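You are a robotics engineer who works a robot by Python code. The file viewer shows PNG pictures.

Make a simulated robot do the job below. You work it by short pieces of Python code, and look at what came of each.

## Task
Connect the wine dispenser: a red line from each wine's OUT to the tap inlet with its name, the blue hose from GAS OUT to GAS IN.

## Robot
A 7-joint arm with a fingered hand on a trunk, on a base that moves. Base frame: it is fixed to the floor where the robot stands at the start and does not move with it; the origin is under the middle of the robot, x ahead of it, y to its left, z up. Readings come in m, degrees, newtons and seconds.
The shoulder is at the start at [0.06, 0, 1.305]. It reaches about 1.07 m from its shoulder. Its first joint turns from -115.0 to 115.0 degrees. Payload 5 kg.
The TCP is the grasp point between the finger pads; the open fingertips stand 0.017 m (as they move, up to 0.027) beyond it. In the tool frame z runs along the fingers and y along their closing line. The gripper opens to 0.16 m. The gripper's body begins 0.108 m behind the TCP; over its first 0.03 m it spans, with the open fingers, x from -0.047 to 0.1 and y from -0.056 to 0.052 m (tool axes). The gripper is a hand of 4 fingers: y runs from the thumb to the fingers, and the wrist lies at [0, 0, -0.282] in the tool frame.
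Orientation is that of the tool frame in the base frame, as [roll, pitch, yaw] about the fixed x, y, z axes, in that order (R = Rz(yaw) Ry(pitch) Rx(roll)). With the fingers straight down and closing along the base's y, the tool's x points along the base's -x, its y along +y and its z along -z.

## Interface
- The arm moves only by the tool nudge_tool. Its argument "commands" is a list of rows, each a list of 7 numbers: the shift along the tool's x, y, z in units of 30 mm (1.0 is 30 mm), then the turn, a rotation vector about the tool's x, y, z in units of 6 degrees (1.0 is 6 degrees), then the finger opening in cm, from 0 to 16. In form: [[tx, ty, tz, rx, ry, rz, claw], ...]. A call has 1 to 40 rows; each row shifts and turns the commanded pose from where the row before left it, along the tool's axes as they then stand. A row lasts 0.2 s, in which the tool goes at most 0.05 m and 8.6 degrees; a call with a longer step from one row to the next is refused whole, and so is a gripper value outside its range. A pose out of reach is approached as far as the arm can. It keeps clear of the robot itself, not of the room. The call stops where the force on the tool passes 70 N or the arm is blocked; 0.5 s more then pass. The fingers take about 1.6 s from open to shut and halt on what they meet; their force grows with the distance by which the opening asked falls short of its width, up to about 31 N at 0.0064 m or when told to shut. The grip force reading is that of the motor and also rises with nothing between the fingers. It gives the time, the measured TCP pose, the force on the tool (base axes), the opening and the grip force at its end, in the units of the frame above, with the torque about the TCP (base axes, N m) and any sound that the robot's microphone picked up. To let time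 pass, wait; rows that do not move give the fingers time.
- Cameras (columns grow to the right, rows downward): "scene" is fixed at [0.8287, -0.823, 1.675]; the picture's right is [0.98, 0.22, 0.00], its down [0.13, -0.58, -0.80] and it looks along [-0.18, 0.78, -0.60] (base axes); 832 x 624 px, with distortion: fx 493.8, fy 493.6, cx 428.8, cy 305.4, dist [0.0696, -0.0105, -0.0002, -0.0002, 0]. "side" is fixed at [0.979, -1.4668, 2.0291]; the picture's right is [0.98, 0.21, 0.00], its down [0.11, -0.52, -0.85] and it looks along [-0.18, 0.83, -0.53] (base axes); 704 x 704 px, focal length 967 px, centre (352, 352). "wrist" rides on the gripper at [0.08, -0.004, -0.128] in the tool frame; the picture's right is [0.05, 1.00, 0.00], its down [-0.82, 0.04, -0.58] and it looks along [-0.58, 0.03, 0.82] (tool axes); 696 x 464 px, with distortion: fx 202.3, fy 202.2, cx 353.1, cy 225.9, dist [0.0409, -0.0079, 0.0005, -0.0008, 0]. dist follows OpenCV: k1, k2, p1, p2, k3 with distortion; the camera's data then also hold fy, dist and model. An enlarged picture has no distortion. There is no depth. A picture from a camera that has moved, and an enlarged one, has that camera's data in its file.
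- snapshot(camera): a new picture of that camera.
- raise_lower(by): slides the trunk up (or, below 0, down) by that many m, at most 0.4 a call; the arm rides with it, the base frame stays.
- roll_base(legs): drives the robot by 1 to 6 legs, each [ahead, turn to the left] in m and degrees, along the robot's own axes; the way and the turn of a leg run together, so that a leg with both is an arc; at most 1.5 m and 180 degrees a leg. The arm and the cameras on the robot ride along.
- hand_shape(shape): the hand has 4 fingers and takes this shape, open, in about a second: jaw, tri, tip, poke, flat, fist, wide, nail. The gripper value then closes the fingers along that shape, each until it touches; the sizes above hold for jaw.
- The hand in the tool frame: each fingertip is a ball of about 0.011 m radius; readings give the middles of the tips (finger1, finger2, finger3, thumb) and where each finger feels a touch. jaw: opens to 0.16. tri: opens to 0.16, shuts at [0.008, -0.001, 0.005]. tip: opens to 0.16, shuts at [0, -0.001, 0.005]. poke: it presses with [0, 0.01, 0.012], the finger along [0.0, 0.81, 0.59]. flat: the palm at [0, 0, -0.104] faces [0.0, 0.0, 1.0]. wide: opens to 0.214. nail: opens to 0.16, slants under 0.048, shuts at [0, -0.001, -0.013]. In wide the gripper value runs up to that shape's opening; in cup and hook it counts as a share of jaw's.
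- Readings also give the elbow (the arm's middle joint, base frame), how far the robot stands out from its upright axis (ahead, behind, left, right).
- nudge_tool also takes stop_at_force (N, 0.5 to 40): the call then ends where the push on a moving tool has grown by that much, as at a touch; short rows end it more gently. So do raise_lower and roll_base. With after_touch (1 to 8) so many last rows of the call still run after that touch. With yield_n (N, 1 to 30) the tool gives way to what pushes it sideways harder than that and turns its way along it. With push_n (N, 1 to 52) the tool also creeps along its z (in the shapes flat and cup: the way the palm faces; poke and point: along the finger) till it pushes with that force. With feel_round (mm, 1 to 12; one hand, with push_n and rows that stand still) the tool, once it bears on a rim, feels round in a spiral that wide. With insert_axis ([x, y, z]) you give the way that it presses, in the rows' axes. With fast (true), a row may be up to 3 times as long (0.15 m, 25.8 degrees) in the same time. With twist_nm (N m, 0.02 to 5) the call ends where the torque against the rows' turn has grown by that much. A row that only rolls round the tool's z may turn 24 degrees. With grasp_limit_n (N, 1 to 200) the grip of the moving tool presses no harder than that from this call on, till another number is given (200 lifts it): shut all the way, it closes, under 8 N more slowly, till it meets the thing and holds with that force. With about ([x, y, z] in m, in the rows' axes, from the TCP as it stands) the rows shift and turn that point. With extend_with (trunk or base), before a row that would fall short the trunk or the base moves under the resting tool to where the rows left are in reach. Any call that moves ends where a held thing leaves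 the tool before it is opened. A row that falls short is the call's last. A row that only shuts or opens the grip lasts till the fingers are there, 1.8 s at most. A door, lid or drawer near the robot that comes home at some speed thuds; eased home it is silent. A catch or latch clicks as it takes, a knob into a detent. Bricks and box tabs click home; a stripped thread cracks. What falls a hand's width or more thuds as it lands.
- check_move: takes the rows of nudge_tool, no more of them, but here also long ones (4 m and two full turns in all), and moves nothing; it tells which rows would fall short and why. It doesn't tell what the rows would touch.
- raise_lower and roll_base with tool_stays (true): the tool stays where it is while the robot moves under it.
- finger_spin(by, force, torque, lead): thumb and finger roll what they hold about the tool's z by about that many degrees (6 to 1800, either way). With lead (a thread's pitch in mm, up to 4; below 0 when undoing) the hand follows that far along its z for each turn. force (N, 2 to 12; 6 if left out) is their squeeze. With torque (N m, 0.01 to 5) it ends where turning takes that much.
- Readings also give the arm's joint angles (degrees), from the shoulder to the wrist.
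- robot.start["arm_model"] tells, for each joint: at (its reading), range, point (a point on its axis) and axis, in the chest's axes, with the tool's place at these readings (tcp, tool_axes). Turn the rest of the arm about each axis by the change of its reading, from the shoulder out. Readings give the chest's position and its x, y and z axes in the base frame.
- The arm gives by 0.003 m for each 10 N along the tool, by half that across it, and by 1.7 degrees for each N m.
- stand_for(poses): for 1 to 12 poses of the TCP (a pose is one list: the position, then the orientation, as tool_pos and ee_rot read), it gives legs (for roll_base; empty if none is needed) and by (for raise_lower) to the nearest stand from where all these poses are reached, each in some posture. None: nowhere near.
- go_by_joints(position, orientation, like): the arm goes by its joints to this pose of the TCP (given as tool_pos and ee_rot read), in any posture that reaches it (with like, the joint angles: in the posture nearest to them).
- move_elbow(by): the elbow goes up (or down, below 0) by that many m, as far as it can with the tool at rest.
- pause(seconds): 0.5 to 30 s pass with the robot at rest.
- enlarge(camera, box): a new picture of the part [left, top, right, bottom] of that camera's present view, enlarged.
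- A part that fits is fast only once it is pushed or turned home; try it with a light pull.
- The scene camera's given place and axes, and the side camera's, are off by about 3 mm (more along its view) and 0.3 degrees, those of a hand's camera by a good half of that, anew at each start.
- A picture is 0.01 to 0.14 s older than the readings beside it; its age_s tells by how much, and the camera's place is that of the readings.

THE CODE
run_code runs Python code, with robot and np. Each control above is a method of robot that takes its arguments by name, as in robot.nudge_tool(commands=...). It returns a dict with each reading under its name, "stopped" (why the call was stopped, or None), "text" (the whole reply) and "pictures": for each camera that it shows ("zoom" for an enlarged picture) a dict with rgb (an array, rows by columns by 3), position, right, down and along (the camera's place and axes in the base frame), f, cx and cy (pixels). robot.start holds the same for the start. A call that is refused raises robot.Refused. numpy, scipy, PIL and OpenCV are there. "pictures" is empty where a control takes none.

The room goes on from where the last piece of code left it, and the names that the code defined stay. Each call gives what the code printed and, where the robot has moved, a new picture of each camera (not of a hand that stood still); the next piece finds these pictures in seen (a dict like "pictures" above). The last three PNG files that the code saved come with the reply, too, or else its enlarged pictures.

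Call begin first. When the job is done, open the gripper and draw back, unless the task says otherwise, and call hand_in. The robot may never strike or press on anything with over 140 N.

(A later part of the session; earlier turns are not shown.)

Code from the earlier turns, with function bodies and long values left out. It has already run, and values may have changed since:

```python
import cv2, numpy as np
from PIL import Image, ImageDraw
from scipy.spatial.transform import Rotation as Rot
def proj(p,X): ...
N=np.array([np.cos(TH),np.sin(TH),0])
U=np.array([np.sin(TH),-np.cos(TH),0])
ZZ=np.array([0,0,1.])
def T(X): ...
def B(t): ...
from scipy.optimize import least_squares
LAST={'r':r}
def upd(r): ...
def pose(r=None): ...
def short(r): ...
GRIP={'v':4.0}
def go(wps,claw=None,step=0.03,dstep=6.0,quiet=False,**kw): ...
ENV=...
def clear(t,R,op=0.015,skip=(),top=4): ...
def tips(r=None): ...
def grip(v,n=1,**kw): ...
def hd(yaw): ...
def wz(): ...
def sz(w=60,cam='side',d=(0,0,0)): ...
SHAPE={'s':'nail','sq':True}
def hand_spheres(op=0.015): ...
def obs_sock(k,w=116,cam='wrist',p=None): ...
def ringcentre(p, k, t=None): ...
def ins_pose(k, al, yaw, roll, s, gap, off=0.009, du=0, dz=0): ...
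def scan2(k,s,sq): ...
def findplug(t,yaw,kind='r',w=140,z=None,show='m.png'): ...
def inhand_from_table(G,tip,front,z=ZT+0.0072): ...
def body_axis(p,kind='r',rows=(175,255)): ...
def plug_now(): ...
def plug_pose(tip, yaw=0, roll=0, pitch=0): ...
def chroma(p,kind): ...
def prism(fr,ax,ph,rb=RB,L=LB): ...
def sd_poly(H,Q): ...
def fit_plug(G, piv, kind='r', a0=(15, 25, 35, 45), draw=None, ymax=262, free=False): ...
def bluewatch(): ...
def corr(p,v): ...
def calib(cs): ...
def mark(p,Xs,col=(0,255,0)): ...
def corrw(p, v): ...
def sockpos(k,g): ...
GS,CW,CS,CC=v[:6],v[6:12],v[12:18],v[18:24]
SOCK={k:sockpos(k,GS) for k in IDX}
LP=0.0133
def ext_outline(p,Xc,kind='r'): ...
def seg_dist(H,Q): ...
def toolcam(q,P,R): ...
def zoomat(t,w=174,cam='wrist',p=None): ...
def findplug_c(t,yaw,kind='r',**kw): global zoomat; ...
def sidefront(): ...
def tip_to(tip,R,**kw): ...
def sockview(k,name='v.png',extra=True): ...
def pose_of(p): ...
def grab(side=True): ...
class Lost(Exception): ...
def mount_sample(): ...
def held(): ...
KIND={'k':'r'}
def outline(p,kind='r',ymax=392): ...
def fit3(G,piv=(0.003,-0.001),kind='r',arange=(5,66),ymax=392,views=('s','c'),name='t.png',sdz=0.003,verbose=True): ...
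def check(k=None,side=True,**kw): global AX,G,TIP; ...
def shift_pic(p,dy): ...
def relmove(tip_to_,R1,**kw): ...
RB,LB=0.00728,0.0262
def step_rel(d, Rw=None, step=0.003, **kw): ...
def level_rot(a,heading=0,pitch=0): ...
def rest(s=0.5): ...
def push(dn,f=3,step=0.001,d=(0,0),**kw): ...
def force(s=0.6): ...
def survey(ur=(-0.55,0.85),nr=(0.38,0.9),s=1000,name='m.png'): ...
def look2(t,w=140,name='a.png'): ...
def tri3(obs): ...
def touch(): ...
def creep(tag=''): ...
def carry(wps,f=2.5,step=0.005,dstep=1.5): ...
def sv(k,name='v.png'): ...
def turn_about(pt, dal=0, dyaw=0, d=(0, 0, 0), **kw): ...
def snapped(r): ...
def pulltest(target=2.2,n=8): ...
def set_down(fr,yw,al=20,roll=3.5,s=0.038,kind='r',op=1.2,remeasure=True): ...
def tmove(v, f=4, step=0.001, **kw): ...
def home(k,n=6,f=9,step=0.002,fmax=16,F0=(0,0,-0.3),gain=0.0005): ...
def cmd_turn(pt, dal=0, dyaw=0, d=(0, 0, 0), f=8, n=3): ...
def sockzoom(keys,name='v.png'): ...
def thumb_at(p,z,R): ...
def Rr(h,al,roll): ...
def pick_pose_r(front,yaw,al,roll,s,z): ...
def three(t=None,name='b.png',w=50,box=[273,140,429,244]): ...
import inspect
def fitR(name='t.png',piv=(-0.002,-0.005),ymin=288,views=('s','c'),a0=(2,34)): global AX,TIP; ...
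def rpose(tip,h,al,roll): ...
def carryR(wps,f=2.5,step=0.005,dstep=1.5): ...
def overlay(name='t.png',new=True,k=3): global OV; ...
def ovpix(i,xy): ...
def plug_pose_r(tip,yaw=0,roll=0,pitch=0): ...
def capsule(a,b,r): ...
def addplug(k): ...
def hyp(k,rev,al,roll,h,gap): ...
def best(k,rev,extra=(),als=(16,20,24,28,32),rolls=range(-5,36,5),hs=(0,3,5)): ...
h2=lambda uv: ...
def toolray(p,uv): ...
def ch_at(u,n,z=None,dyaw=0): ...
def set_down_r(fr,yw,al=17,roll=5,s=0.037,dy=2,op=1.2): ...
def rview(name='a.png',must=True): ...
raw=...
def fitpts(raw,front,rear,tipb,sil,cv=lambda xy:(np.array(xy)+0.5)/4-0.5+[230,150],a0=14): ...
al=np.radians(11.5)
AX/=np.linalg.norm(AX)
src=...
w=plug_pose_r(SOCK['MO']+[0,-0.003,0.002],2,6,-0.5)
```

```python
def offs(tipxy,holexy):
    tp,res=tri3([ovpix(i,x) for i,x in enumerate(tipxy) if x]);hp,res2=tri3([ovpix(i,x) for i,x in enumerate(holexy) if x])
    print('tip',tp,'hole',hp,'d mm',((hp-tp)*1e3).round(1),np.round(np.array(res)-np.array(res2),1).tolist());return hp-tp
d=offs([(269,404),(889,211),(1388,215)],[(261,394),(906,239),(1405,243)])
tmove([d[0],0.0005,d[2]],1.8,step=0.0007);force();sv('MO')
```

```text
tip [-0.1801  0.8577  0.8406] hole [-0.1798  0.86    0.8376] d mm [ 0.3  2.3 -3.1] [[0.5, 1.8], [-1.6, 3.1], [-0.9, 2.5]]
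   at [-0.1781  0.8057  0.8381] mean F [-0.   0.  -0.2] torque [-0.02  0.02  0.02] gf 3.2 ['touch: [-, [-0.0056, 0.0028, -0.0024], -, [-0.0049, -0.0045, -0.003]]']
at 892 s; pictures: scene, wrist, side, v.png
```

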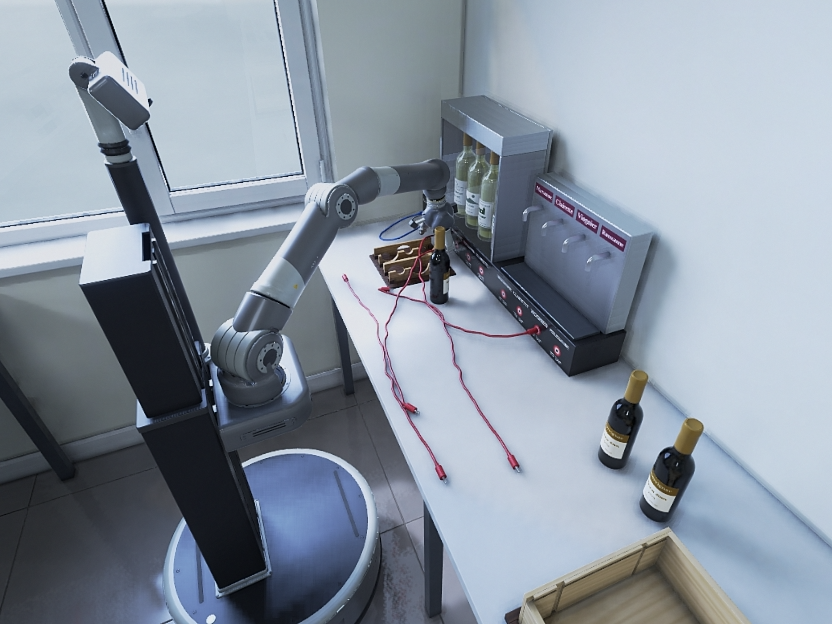

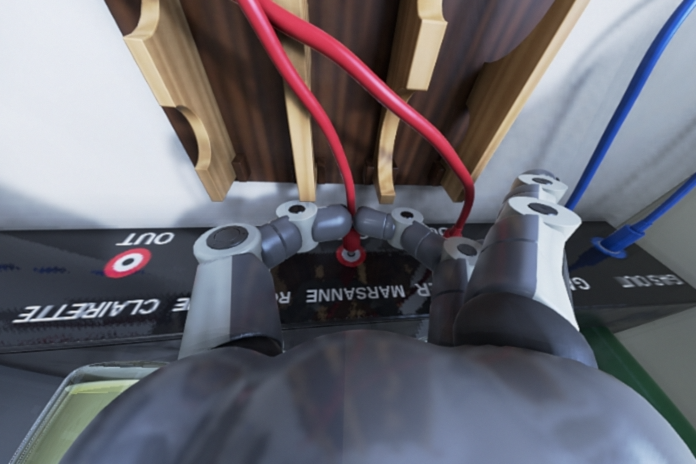

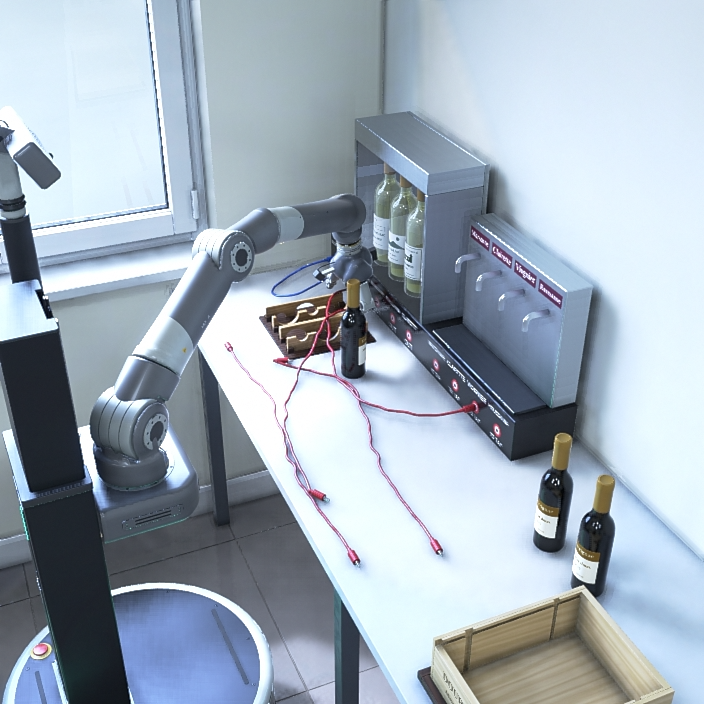

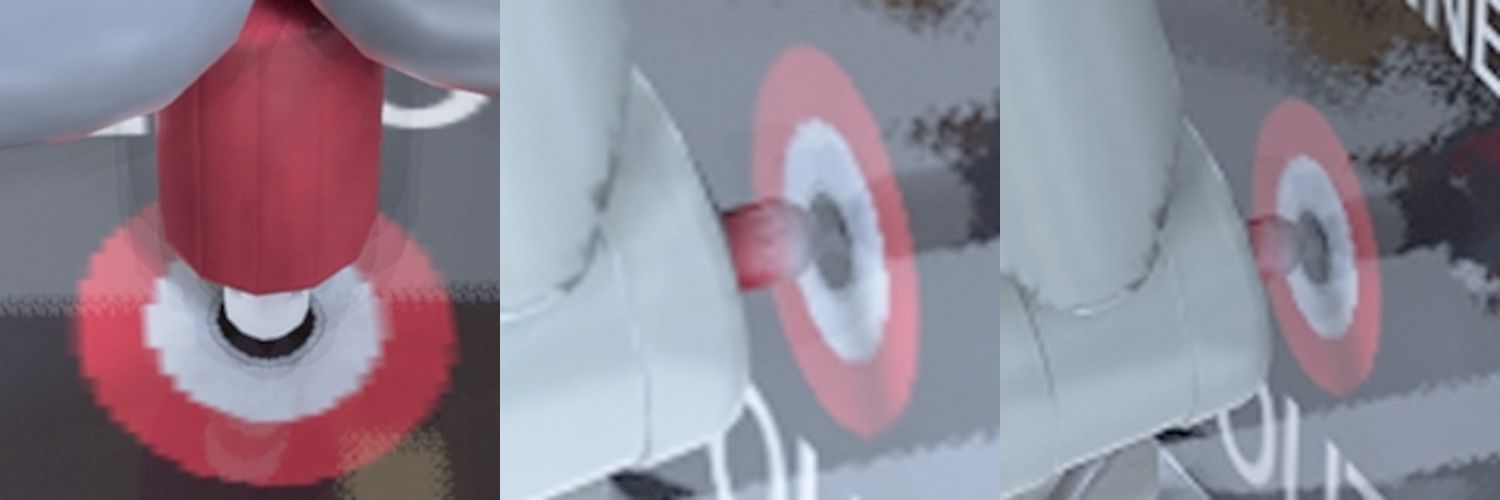

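```python
push(0.0055,2.5,step=0.0007,d=(0,-0.0003));force();sv('MO');P,R=pose();print(clear(T(P),R,0.0))
```

```text
t 894.3 stop: stopped in row 8: the force on the tool changed by as much as was asked; the commanded pose now lies on the row's line, as far along as the tool got | T [-0.1779  0.8126  0.8373] z [-0.1049  0.1879 -0.9766] x [ 0.0017 -0.982  -0.1891] | F [ 0.  -1.7  0. ] open 0.0002 gf 2.9 q [-36.9, 52.7, -15.0, 49.7, -9.8, 78.5, -85.7]
    touch: [-, [-0.0038, 0.0022, -0.0025], -, [-0.0036, -0.0055, -0.0044]] | stopped in row 8: the force on the tool changed by as much as was asked; the commanded pose now lies on the row's line, as far along as the tool got
   at [-0.1779  0.8126  0.8373] mean F [ 0.1 -0.5 -0. ] torque [ 0.04 -0.01  0.02] gf 3.2 ['touch: [-, [-0.0039, 0.002, -0.0032], -, [-0.0032, -0.0049, -0.0041]]']
[(0.5, 'cab', 'box'), (2.0, 'cabV', 'f1'), (6.7, 'board3', 'thumb'), (7.4, 'board2', 'f2')]
at 895 s; pictures: scene, wrist, side, v.png
```

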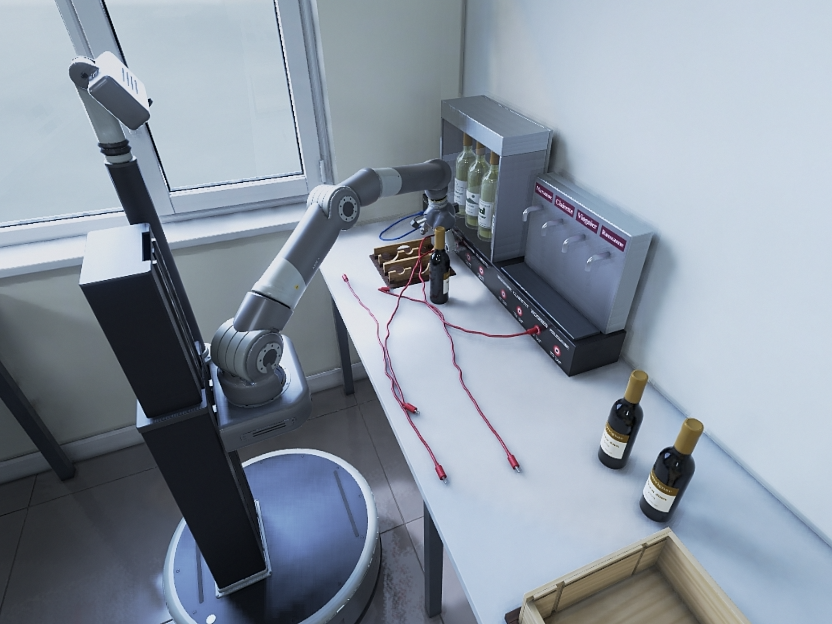

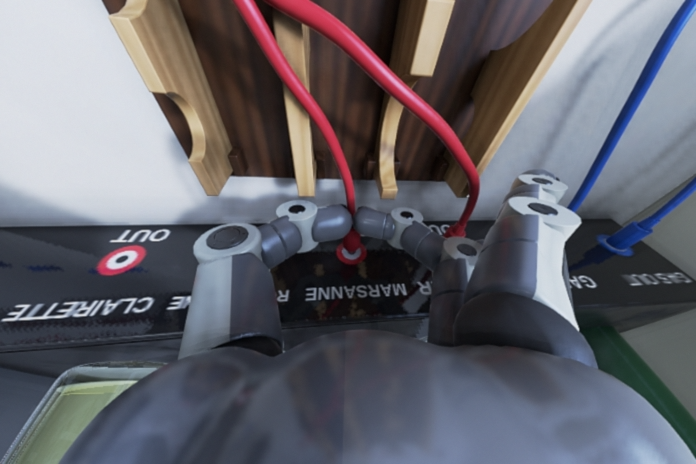

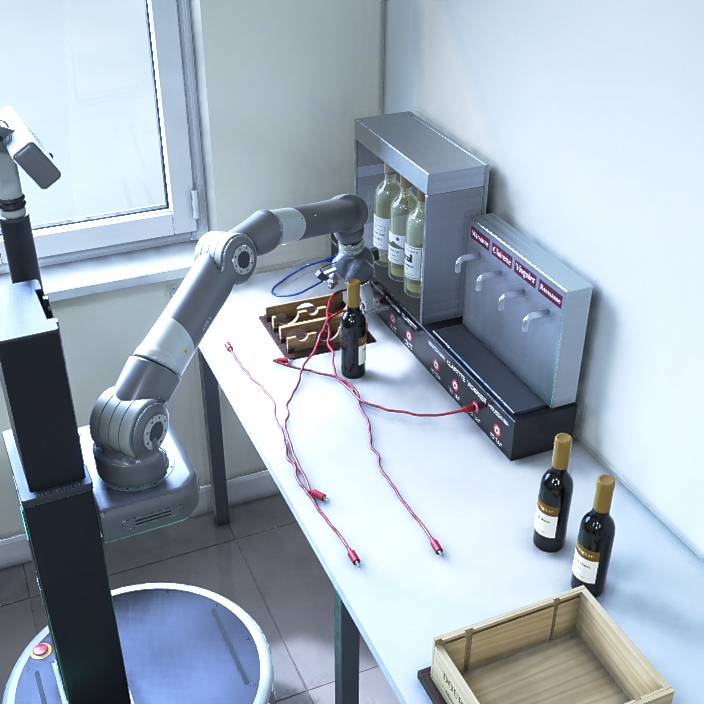

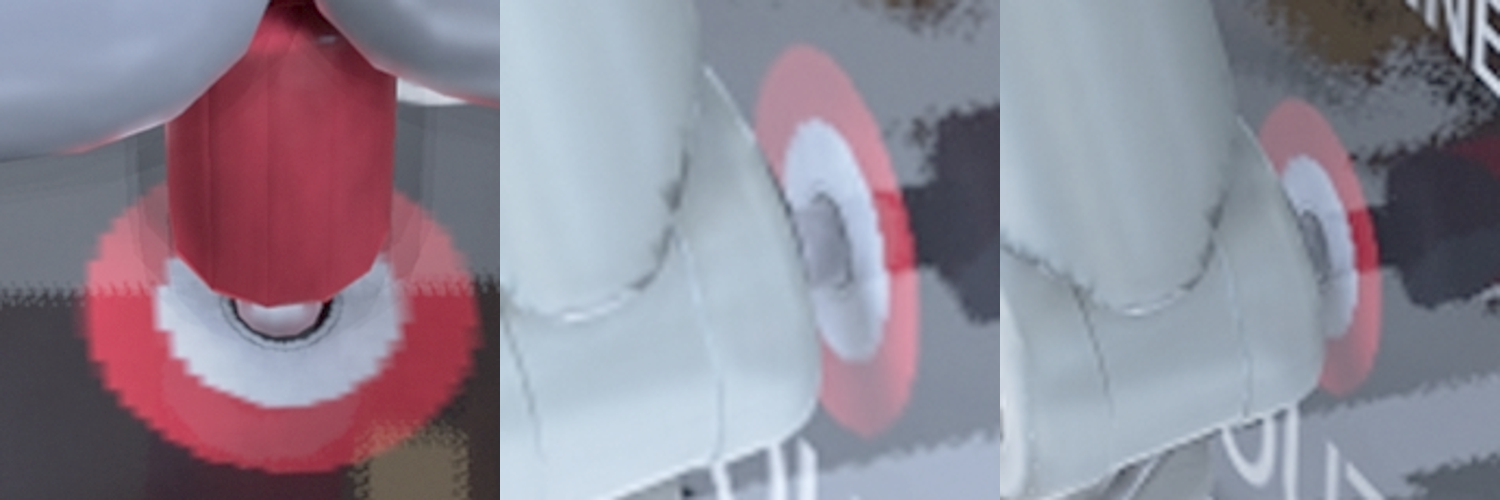

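```python
def Rturn(dal=0,dyaw=0,droll=0):
    return Rot.from_rotvec(ZZ*np.radians(dyaw)).as_matrix()@Rot.from_rotvec(N*np.radians(droll)).as_matrix()@Rot.from_rotvec(U*np.radians(dal)).as_matrix()
def cmd_turn(pt,dal=0,dyaw=0,d=(0,0,0),f=8,n=3,droll=0):
    P,R=pose();Rw=Rturn(dal,dyaw,droll)
    rv=np.degrees(Rot.from_matrix(R.T@Rw@R).as_rotvec())/6/n;w=R.T@B(np.array(d,float))/0.03/n
    r=upd(robot.nudge_tool(commands=[[float(x) for x in w]+[float(x) for x in rv]+[GRIP['v']]]*n,about=list(pt),stop_at_force=f))
    if r['stopped']: short(r)
    return r
def try_turn(pt,dal=0,dyaw=0,droll=0,dn=0,sq=None):
    P,R=pose();R1=Rturn(dal,dyaw,droll)@R;P1=P+R@np.array(pt)-R1@np.array(pt)
    old=SHAPE['sq']
    if sq is not None: SHAPE['sq']=sq
    c=clear(T(P1)+[0,dn,0],R1,0.0);SHAPE['sq']=old;return c
GP=(-0.004,0,0.0)
for args in ((4,2,0,0.001),(7,3,4,0.003),(7,3,9,0.005),(8,4,12,0.005),(8,4,12,0.0105),(8,4,15,0.0105)):
    print(args,try_turn(GP,*args),'\n      sq',try_turn(GP,*args,sq=True))
```

```text
(4, 2, 0, 0.001) [(1.2, 'cabV', 'f1'), (6.7, 'board2', 'f2'), (7.6, 'board1', 'f1'), (7.9, 'board3', 'thumb')] 
      sq [(-13.1, 'cabV', 'f1'), (-7.2, 'board1', 'f1'), (-4.7, 'plugVO', 'f3'), (6.7, 'board2', 'f2')]
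(7, 3, 4, 0.003) [(3.8, 'cabV', 'f1'), (7.9, 'board2', 'f2'), (9.3, 'board3', 'thumb'), (9.4, 'board1', 'f1')] 
      sq [(-12.1, 'cabV', 'f1'), (-5.5, 'board1', 'f1'), (2.6, 'plugVO', 'f3'), (7.9, 'board2', 'f2')]
(7, 3, 9, 0.005) [(9.0, 'cabV', 'f1'), (10.3, 'cab', 'box'), (10.4, 'board2', 'f2'), (11.2, 'board3', 'thumb')] 
      sq [(-9.2, 'cabV', 'f1'), (-0.2, 'board1', 'f1'), (6.4, 'panel', 'f3'), (10.3, 'cab', 'box')]
(8, 4, 12, 0.005) [(10.4, 'board2', 'f2'), (11.6, 'cab', 'box'), (11.7, 'board3', 'thumb'), (12.8, 'cabV', 'f1')] 
      sq [(-6.2, 'cabV', 'f1'), (2.3, 'board1', 'f1'), (8.2, 'panel', 'f3'), (10.4, 'board2', 'f2')]
(8, 4, 12, 0.0105) [(6.1, 'cab', 'box'), (7.8, 'panel', 'f3'), (11.4, 'cabV', 'f1'), (15.3, 'board2', 'f2')] 
      sq [(-7.2, 'cabV', 'f1'), (2.3, 'board1', 'f1'), (2.7, 'panel', 'f3'), (6.1, 'cab', 'box')]
(8, 4, 15, 0.0105) [(5.7, 'cab', 'box'), (7.6, 'panel', 'f3'), (14.6, 'board4', 'thumb'), (15.7, 'board2', 'f2')] 
      sq [(-3.1, 'cabV', 'f1'), (2.5, 'panel', 'f3'), (5.7, 'cab', 'box'), (5.8, 'board1', 'f1')]
at 895 s; pictures: none, as the robot has not moved
```

```python
print(try_turn(GP,8,4,19,0.001,sq=0.5),try_turn(GP,8,4,19,0.0105,sq=True))
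cmd_turn(GP,4,2,d=(0,0.0007,0),f=3,n=4,droll=3);force()
cmd_turn(GP,3,1.5,d=(0,0.0007,0),f=3,n=5,droll=7);force();sv('MO','a.png')
cmd_turn(GP,1,0,d=(0,0.0005,0),f=3,n=6,droll=9);force();sv('MO');P,R=pose();print(clear(T(P),R,0.0));short(LAST['r'])
```

```text
[(4.0, 'board4', 'thumb'), (7.7, 'board3', 'thumb'), (8.5, 'board2', 'f2'), (14.5, 'cab', 'box')] [(2.3, 'panel', 'f3'), (2.9, 'cabV', 'f1'), (4.7, 'cab', 'f3'), (10.6, 'board1', 'f1')]
   at [-0.1782  0.8129  0.8375] mean F [ 0.1 -0.4 -0.1] torque [ 0.01  0.02 -0.02] gf 3.3 ['touch: [-, [-0.004, 0.0022, -0.0028], -, [-0.0076, -0.0047, -0.0015]]']
   at [-0.1787  0.8126  0.8357] mean F [ 1.  -1.2  0.2] torque [-0.03 -0.02 -0.02] gf 3.4 ['touch: [-, [-0.0037, 0.002, -0.0032], -, [-0.0082, -0.0069, -0.002]]']
   at [-0.1765  0.8132  0.8353] mean F [ 0.2  0.1 -0.2] torque [ 0.    0.   -0.01] gf 3.2 ['touch: [-, [-0.0046, 0.002, -0.0031], -, [-0.0068, -0.0055, -0.0024]]']
[(1.8, 'board4', 'thumb'), (7.0, 'board3', 'thumb'), (7.3, 'board2', 'f2'), (16.4, 'plate', 'thumb')]
t 901.0 stop: None | T [-0.1765  0.8132  0.8353] z [-0.4239  0.3057 -0.8526] x [-0.0413 -0.9469 -0.319 ] | F [-0.   0.3 -0.2] open 0.0002 gf 3.2 q [-25.9, 40.2, -1.1, 76.3, 12.9, 43.3, -91.8]
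    mean force: [0.19, -0.13, -0.15] | touch: [-, [-0.0046, 0.002, -0.0031], -, [-0.0068, -0.0055, -0.0024]]
at 901 s; pictures: scene, wrist, side, a.png, v.png
```

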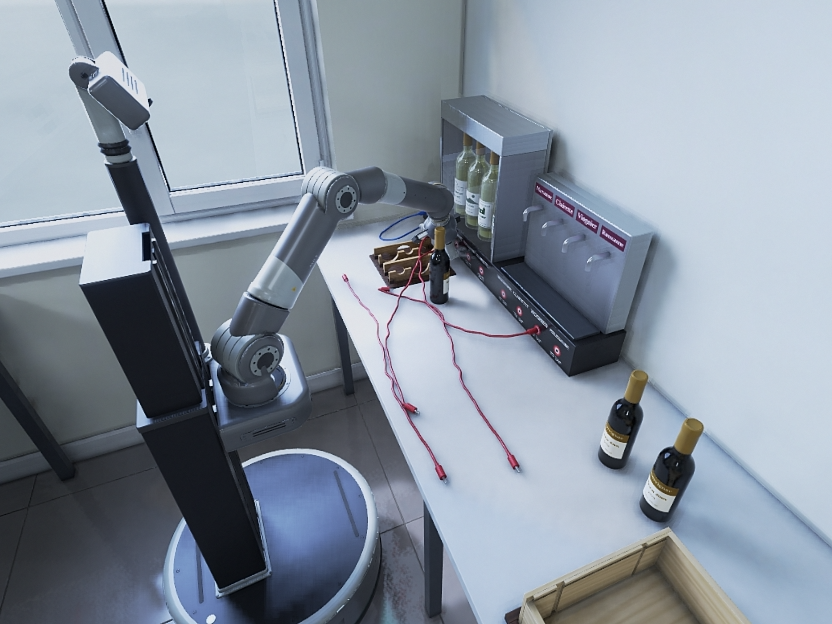

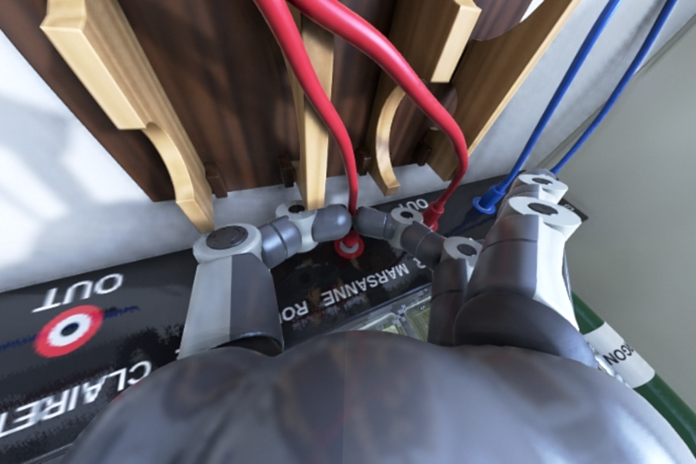

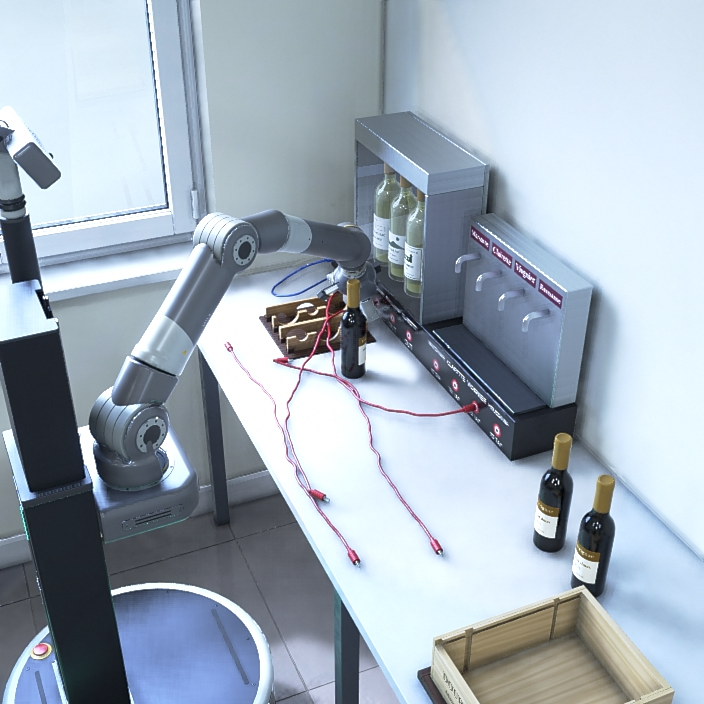

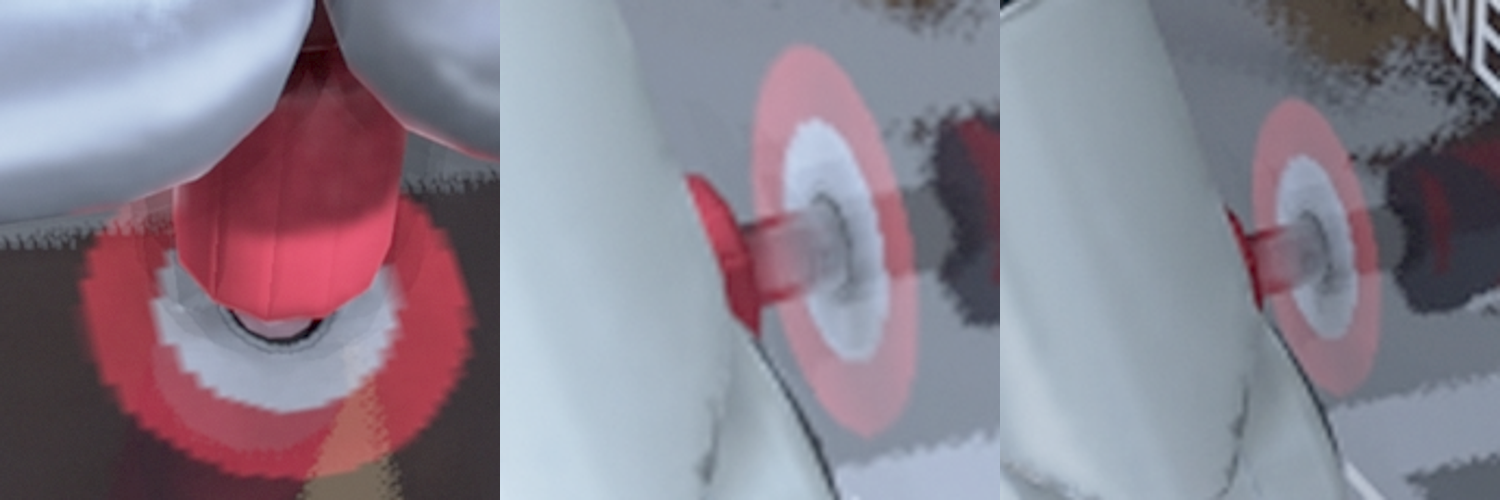

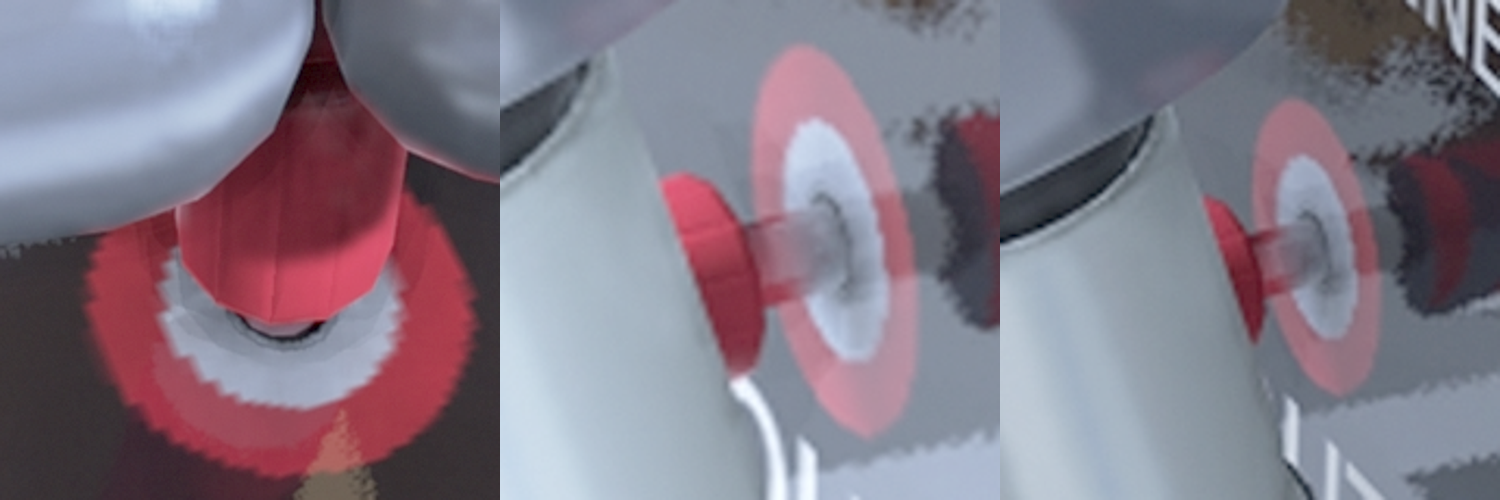

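```python
tmove([-0.0007,0.001,0.001],3);grip(0,2,grasp_limit_n=8);force()
ok=home('MO',4);sv('MO');print(tips())
```

```text
t 902.6 stop: None | T [-0.1777  0.8137  0.8372] z [-0.4238  0.3072 -0.8521] x [-0.0413 -0.9463 -0.3206] | F [ 1.3 -2.4 -0.6] open 0.0002 gf 7.9 q [-26.0, 40.4, -1.2, 75.9, 12.7, 43.7, -91.6]
    mean force: [-1.62, -2.24, -0.12] | touch: [-, [-0.0041, 0.0026, -0.0034], -, [-0.0076, -0.0064, -0.001]]
   at [-0.1777  0.8137  0.8372] mean F [ 1.2 -2.5 -0. ] torque [-0.02  0.01 -0.03] gf 7.9 ['touch: [-, [-0.0053, 0.0035, -0.0021], -, [-0.0063, -0.0057, -0.0014]]']
   step [0.4 2.  0. ]   at [-0.1776  0.8156  0.8375] mean F [ 1.6 -4.5 -0.3] torque [ 0.    0.02 -0.04] gf 8.0 ['touch: [-, [-0.0046, 0.0031, -0.0028], -, [-0.0072, -0.006, -0.001]]']
   step [0.6 2.  0. ]   at [-0.1781  0.8157  0.8364] mean F [-0.1 -4.3  0.3] torque [-0.    0.01  0.  ] gf 8.1 ['touch: [-, [-0.0051, 0.0035, -0.0013], -, [-0.0071, -0.0061, -0.0013]]']
   step [-0.   2.   0.1]   at [-0.1776  0.8173  0.8363] mean F [ 0.3 -6.3  0.8] torque [ 0.01 -0.03 -0.03] gf 7.9 ['touch: [-, [-0.0061, 0.0032, -0.0023], -, [-0.006, -0.0059, -0.0005]]']
   step [0.  2.  0.4]   at [-0.1789  0.8173  0.838 ] mean F [ 0.7 -8.7 -0.1] torque [ 0.01  0.   -0.07] gf 7.6 ['touch: [-, [-0.0058, 0.0038, -0.0026], -, [-0.0073, -0.0058, -0.0011]]']
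[[-0.2687  0.7816  0.8639]
 [-0.1822  0.8129  0.8514]
 [-0.2645  0.8388  0.8833]
 [-0.1609  0.8153  0.8431]]
at 910 s; pictures: scene, wrist, side, v.png
```

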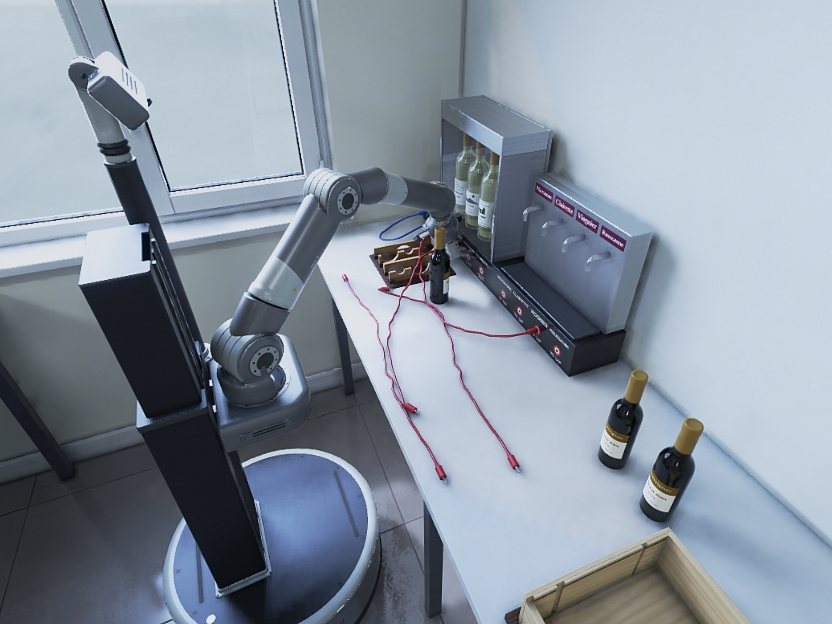

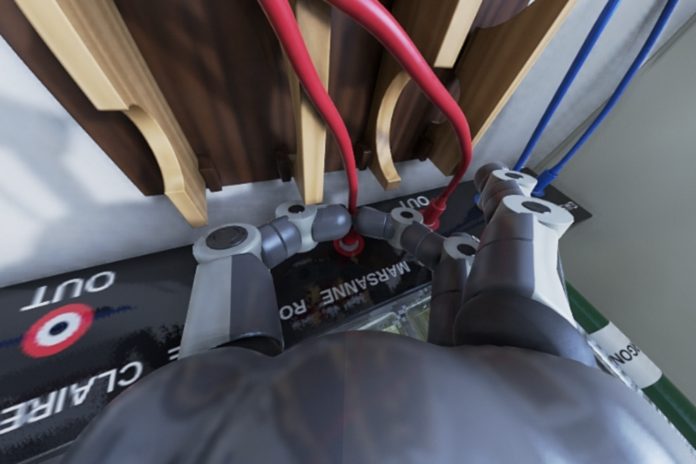

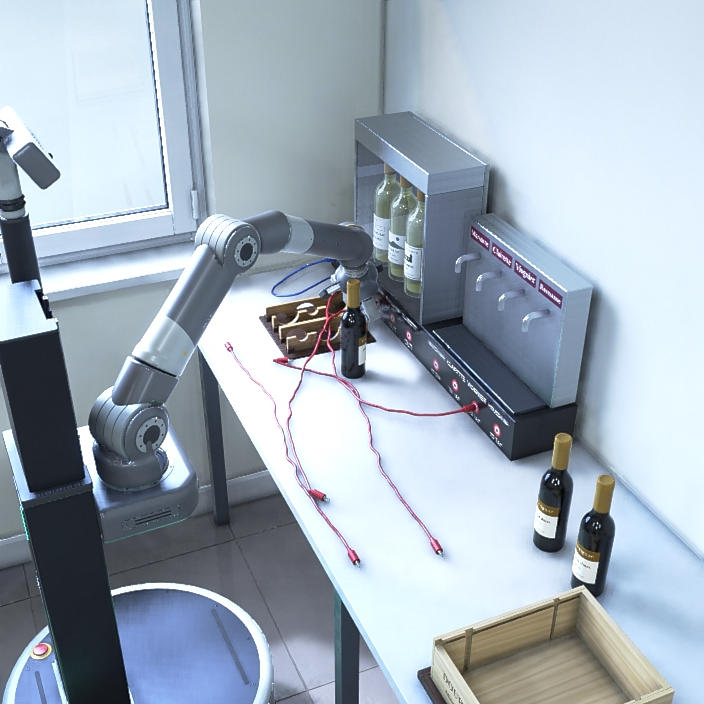

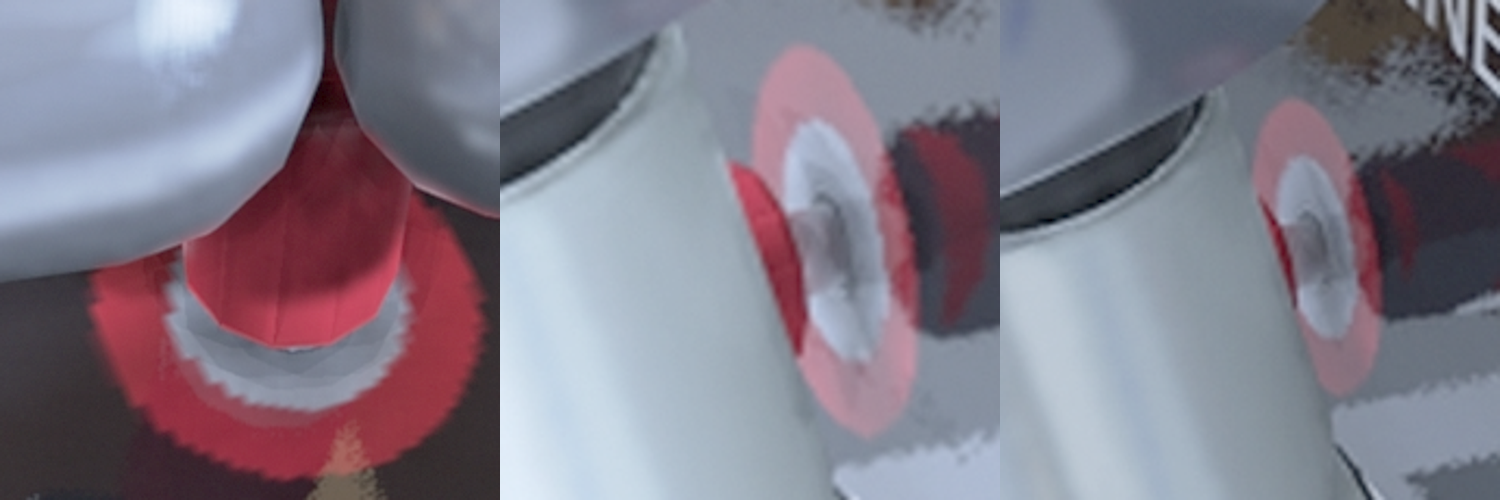

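```python
ok=home('MO',5);sv('MO');print(tips())
```

```text
step [0.2 2.  0.2]   at [-0.1784  0.82    0.8362] mean F [  1.8 -15.   -0.3] torque [-0.03  0.03 -0.11] gf 7.9 ['touch: [-, [-0.0047, 0.0033, -0.002], -, [-0.007, -0.0075, -0.0021]]']
   step [0.7 0.5 0. ]   at [-0.1781  0.8201  0.8364] mean F [  0.  -13.6  -0.4] torque [ 0.01  0.04 -0.07] gf 8.3 ['touch: [-, [-0.0055, 0.0034, -0.0022], -, [-0.0073, -0.0058, -0.0022]]']
   step [ 0.   0.5 -0. ]   at [-0.1779  0.8201  0.8364] mean F [ -0.6 -14.9  -0.4] torque [-0.02  0.   -0.07] gf 8.4 ['touch: [-, [-0.0061, 0.0028, -0.0018], -, [-0.0072, -0.0053, -0.0016]]']
   step [-0.1  0.5 -0. ]   at [-0.178   0.8202  0.8364] mean F [ -0.4 -14.8  -0.7] torque [-0.    0.03 -0.04] gf 7.9 ['touch: [-, [-0.0063, 0.003, -0.0021], -, [-0.0074, -0.0055, -0.0015]]']
   step [-0.   0.5 -0. ]   at [-0.178   0.8202  0.8364] mean F [ -0.6 -14.6  -0.6] torque [ 0.01  0.   -0.08] gf 7.6 ['touch: [-, [-0.0057, 0.003, -0.0021], -, [-0.0067, -0.0062, -0.0018]]']
[[-0.2677  0.7844  0.8624]
 [-0.1813  0.8158  0.8498]
 [-0.2636  0.8416  0.8817]
 [-0.1598  0.8171  0.8428]]
at 916 s; pictures: scene, wrist, side, v.png
```

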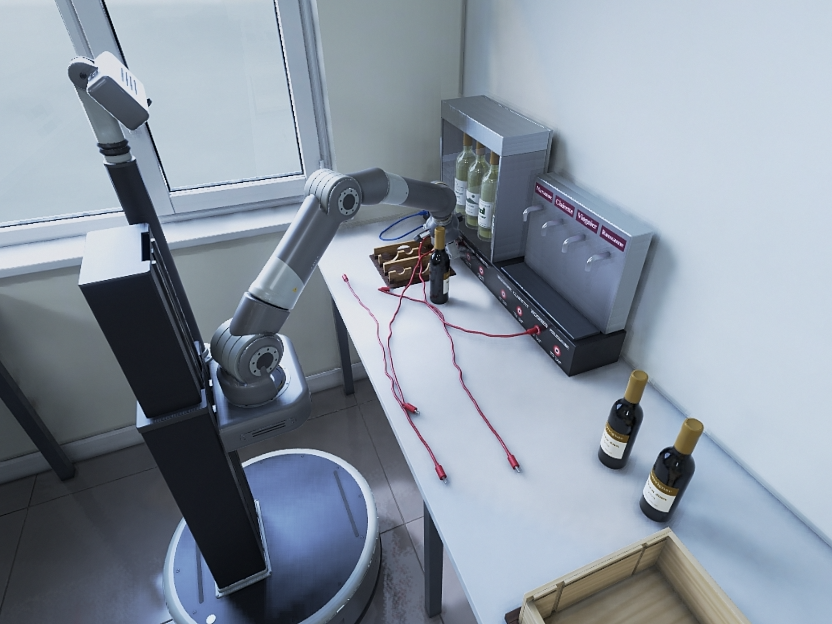

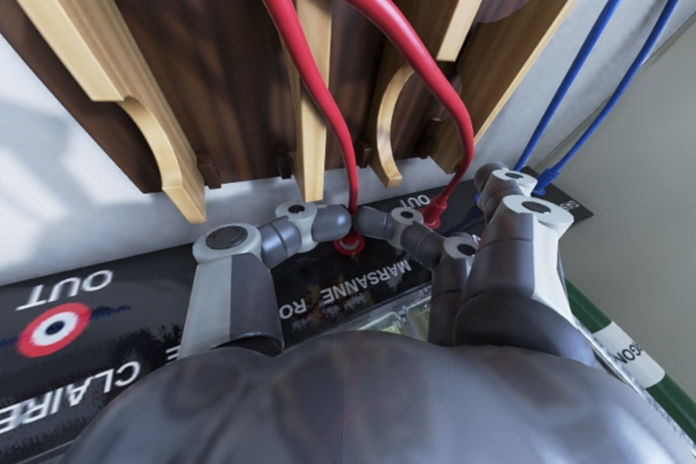

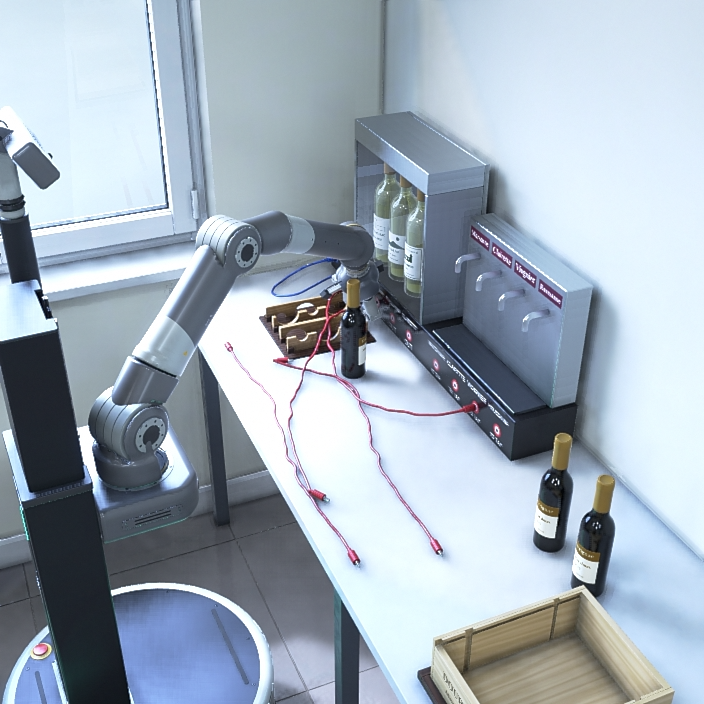

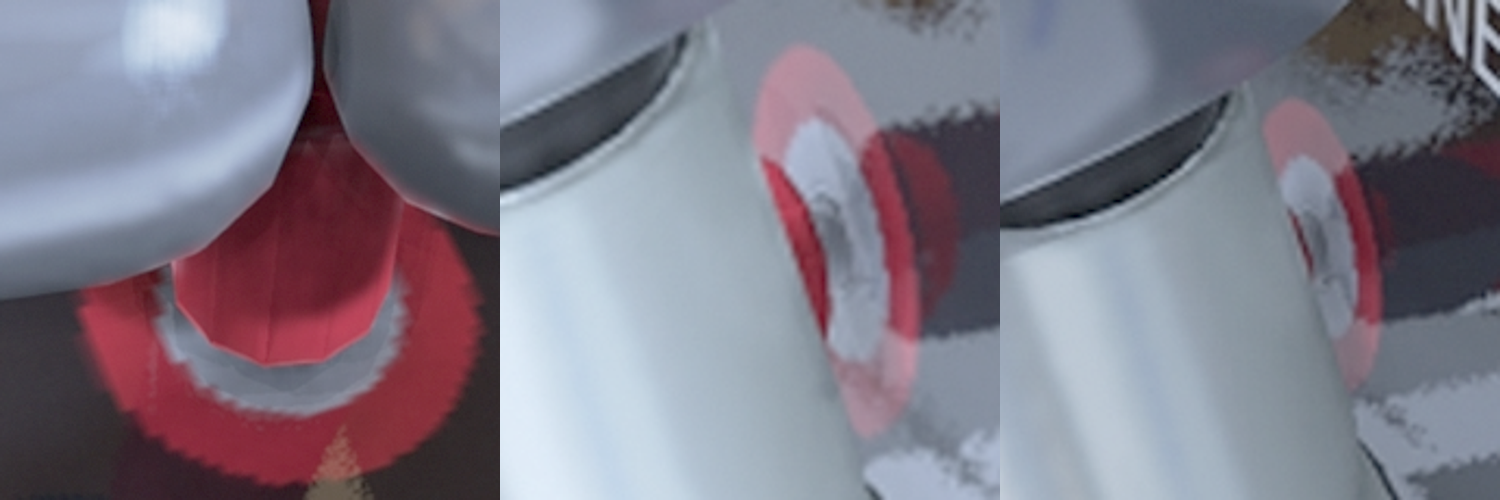

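```python
def ideal(k,gap,name='a.png',shift=None):
    raw=zoomat(SOCK[k]+[0,-0.015,0],116);p=corrw(raw,CW);S_=B(SOCK[k])
    c=cv2.GaussianBlur(chroma(p,KIND['k']),(0,0),1)
    th=np.linspace(0,2*np.pi,90,endpoint=False);ring=lambda r:S_+r*(np.cos(th)[:,None]*U+np.sin(th)[:,None]*ZZ)
    from scipy.ndimage import map_coordinates as mc
    best=None
    for R0 in ((0.0130,0.0135,0.0140) if shift is None else ()):
        a,b=proj(p,ring(R0-0.0005)),proj(p,ring(R0+0.0005))
        for dx in range(-24,25):
            for dy in range(-24,25):
                s=np.clip(mc(c,(a+[dx,dy]).T[::-1],order=1)-mc(c,(b+[dx,dy]).T[::-1],order=1),0,0.3).sum()
                if best is None or s>best[0]: best=(s,dx,dy,R0)
    sh=np.array(best[1:3] if shift is None else shift);R0=best[3] if shift is None else 0.0135
    print('ring',best)
    c0=proj(p,B(SOCK[k]+[0,-0.018,0]))+sh;box=tuple(int(x) for x in (c0[0]-110,c0[1]-150,c0[0]+110,c0[1]+150))
    I=Image.fromarray((255*(p['rgb']/255.)**0.6).astype(np.uint8)).crop(box).resize((660,900),Image.BICUBIC);D=ImageDraw.Draw(I)
    pr=lambda X:(proj(p,X)+sh+0.5-box[:2])*3-0.5
    for X,col in ((ring(R0),(0,255,0)),(ring(RB)-N*gap,(255,255,0)),(ring(RB)-N*(gap+LB),(255,255,0)),(ring(0.0036)-N*(gap+LB+0.01),(0,255,255))):
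        for x in pr(X)[::2]: D.ellipse([x[0]-1,x[1]-1,x[0]+1,x[1]+1],fill=col)
    I.save(name)
ideal('MO',0.0035)
```

```text
ring (np.float64(17.944654629049747), 18, 2, 0.014)
at 916 s; pictures: a.png
```

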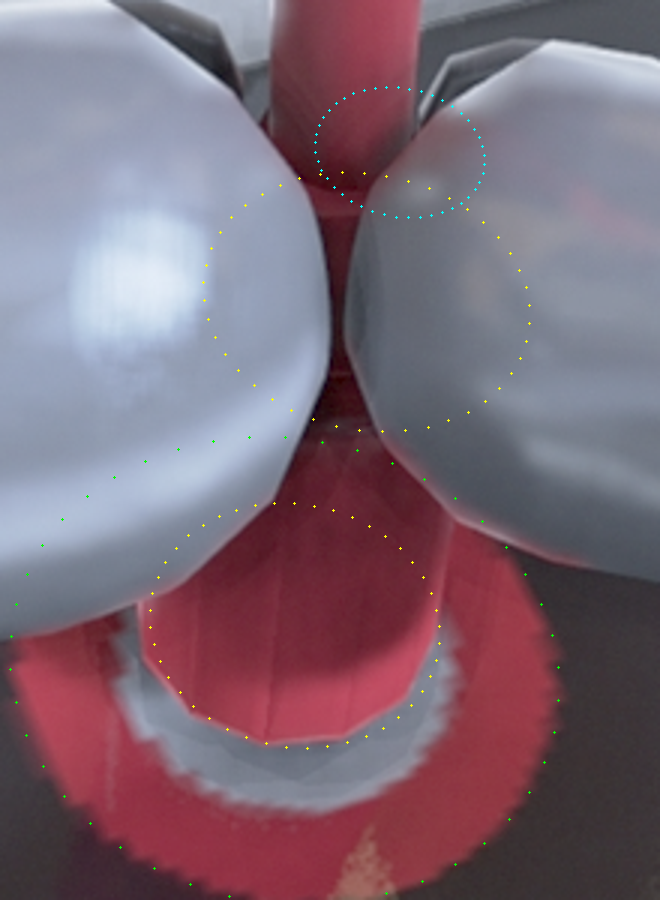

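```python
P,R=pose();y=T(R[:,1]);print(y)
tmove([0,-0.005,0],20);force()
tmove([y[0]*0.003,0,y[2]*0.003],6);force();ideal('MO',0.0035)
```

```text
[-0.9045 -0.0994  0.4147]
   at [-0.1781  0.8207  0.8382] mean F [-1.9 -3.7 -0.7] torque [-0.    0.03 -0.03] gf 7.4 ['touch: [-, [-0.0048, 0.0029, -0.0021], -, [-0.007, -0.0054, -0.0013]]']
   at [-0.1786  0.8191  0.8395] mean F [ 1.4 -4.9 -1.9] torque [-0.02  0.   -0.09] gf 8.0 ['touch: [-, [-0.0038, 0.0019, -0.003], -, [-0.0066, -0.0067, -0.0001]]']
ring (np.float64(17.270064536070382), 23, 14, 0.0135)
at 919 s; pictures: scene, wrist, side, a.png
```

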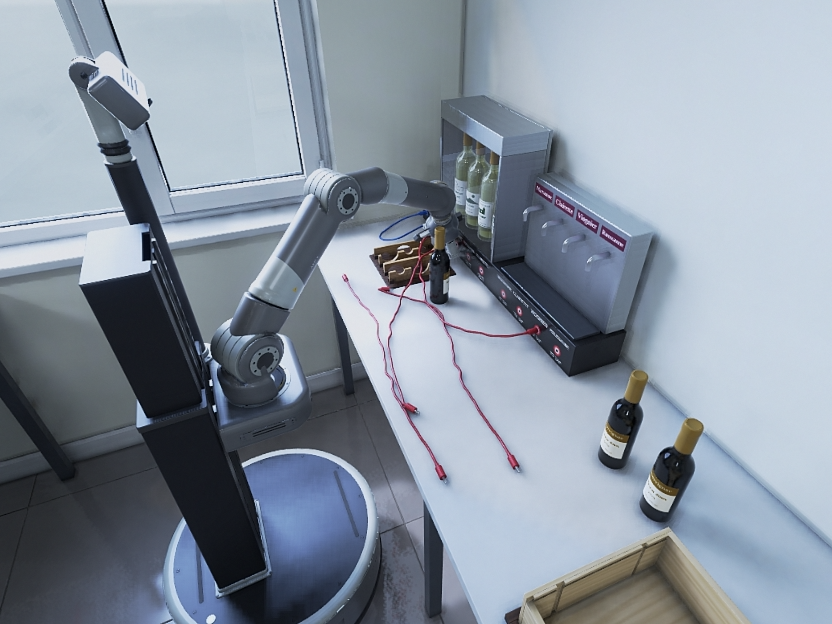

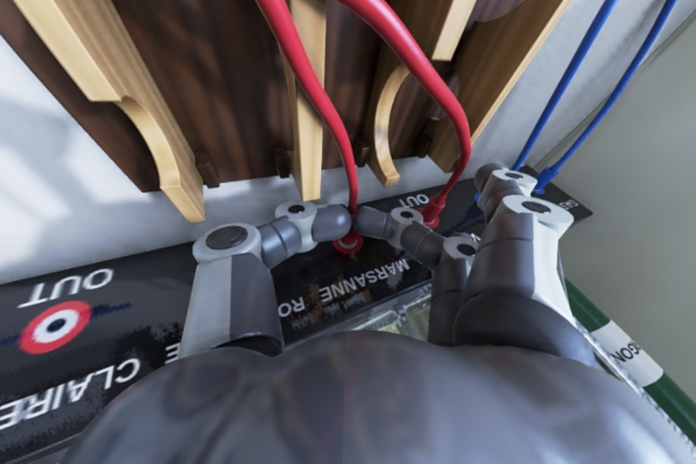

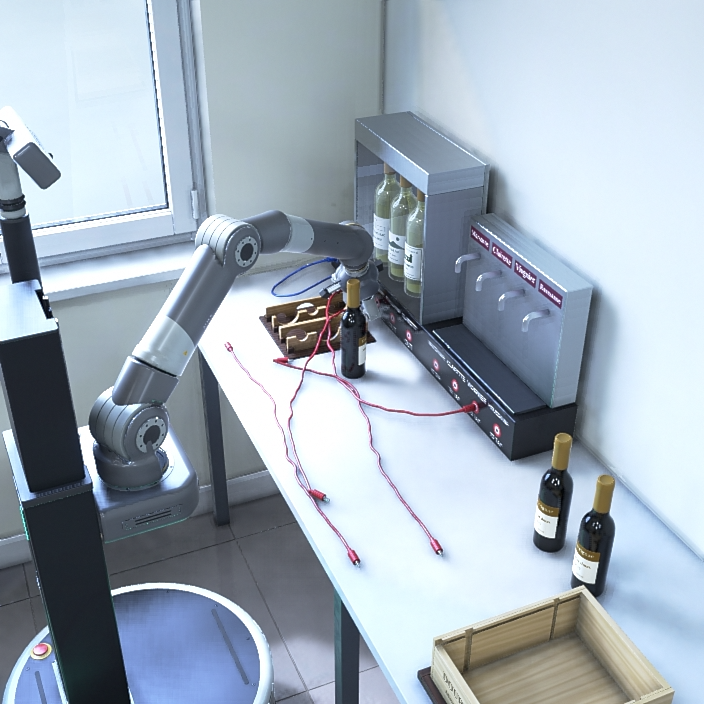

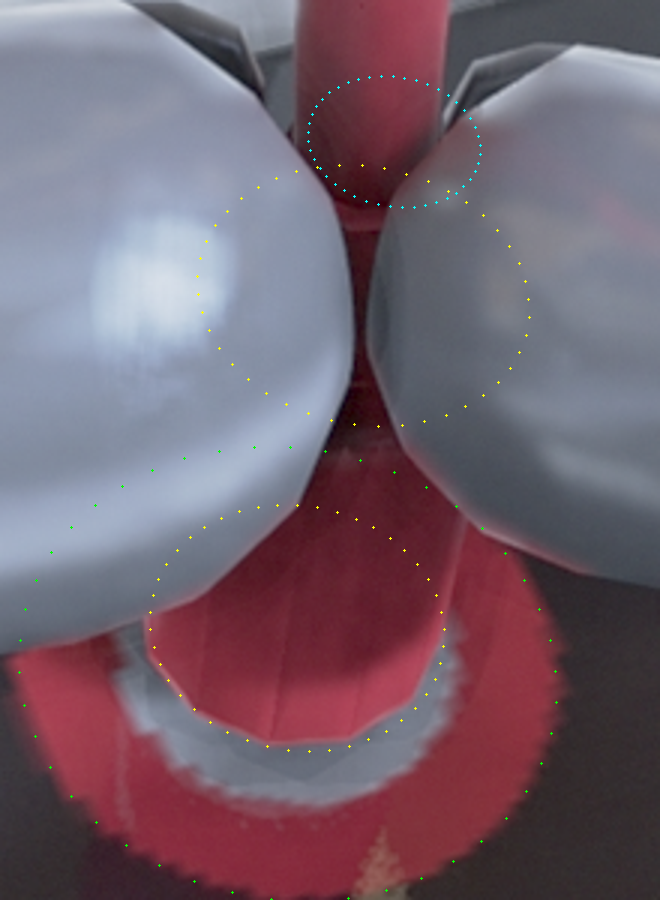

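```python
tmove([-0.0015,0,-0.001],6);force();ideal('MO',0.0035,'b.png')
ok=home('MO',4,gain=0);ideal('MO',0.002);sv('MO')
```

```text
at [-0.1807  0.8188  0.8382] mean F [ 2.8 -5.8 -0.9] torque [-0.02  0.   -0.14] gf 8.4 ['touch: [-, [-0.0036, 0.0019, -0.0035], -, [-0.0073, -0.0074, -0.0004]]']
ring (np.float64(17.535761527057293), 17, 0, 0.014)
   step [ 0.  2. -0.]   at [-0.1809  0.8189  0.8381] mean F [ 2.6 -8.5 -1.1] torque [ 0.    0.02 -0.1 ] gf 8.4 ['touch: [-, [-0.0041, 0.0023, -0.0035], -, [-0.0068, -0.0073, -0.001]]']
   step [ 0.  2. -0.]   at [-0.181   0.8203  0.8384] mean F [ 3.2 -8.9 -1.2] torque [-0.06 -0.   -0.15] gf 8.2 ['touch: [-, [-0.0032, 0.0024, -0.0037], -, [-0.0071, -0.0074, 0.0]]']
   step [ 0.  2. -0.]   at [-0.1796  0.8236  0.8381] mean F [ 3.3 -9.5 -1.5] torque [-0.05  0.02 -0.14] gf 7.8 ['touch: [-, [-0.0042, 0.0021, -0.0035], -, [-0.007, -0.0075, -0.0007]]']
SNAP
ring (np.float64(15.590334940360222), 15, 8, 0.0135)
at 926 s; pictures: scene, wrist, side, b.png, a.png, v.png
```

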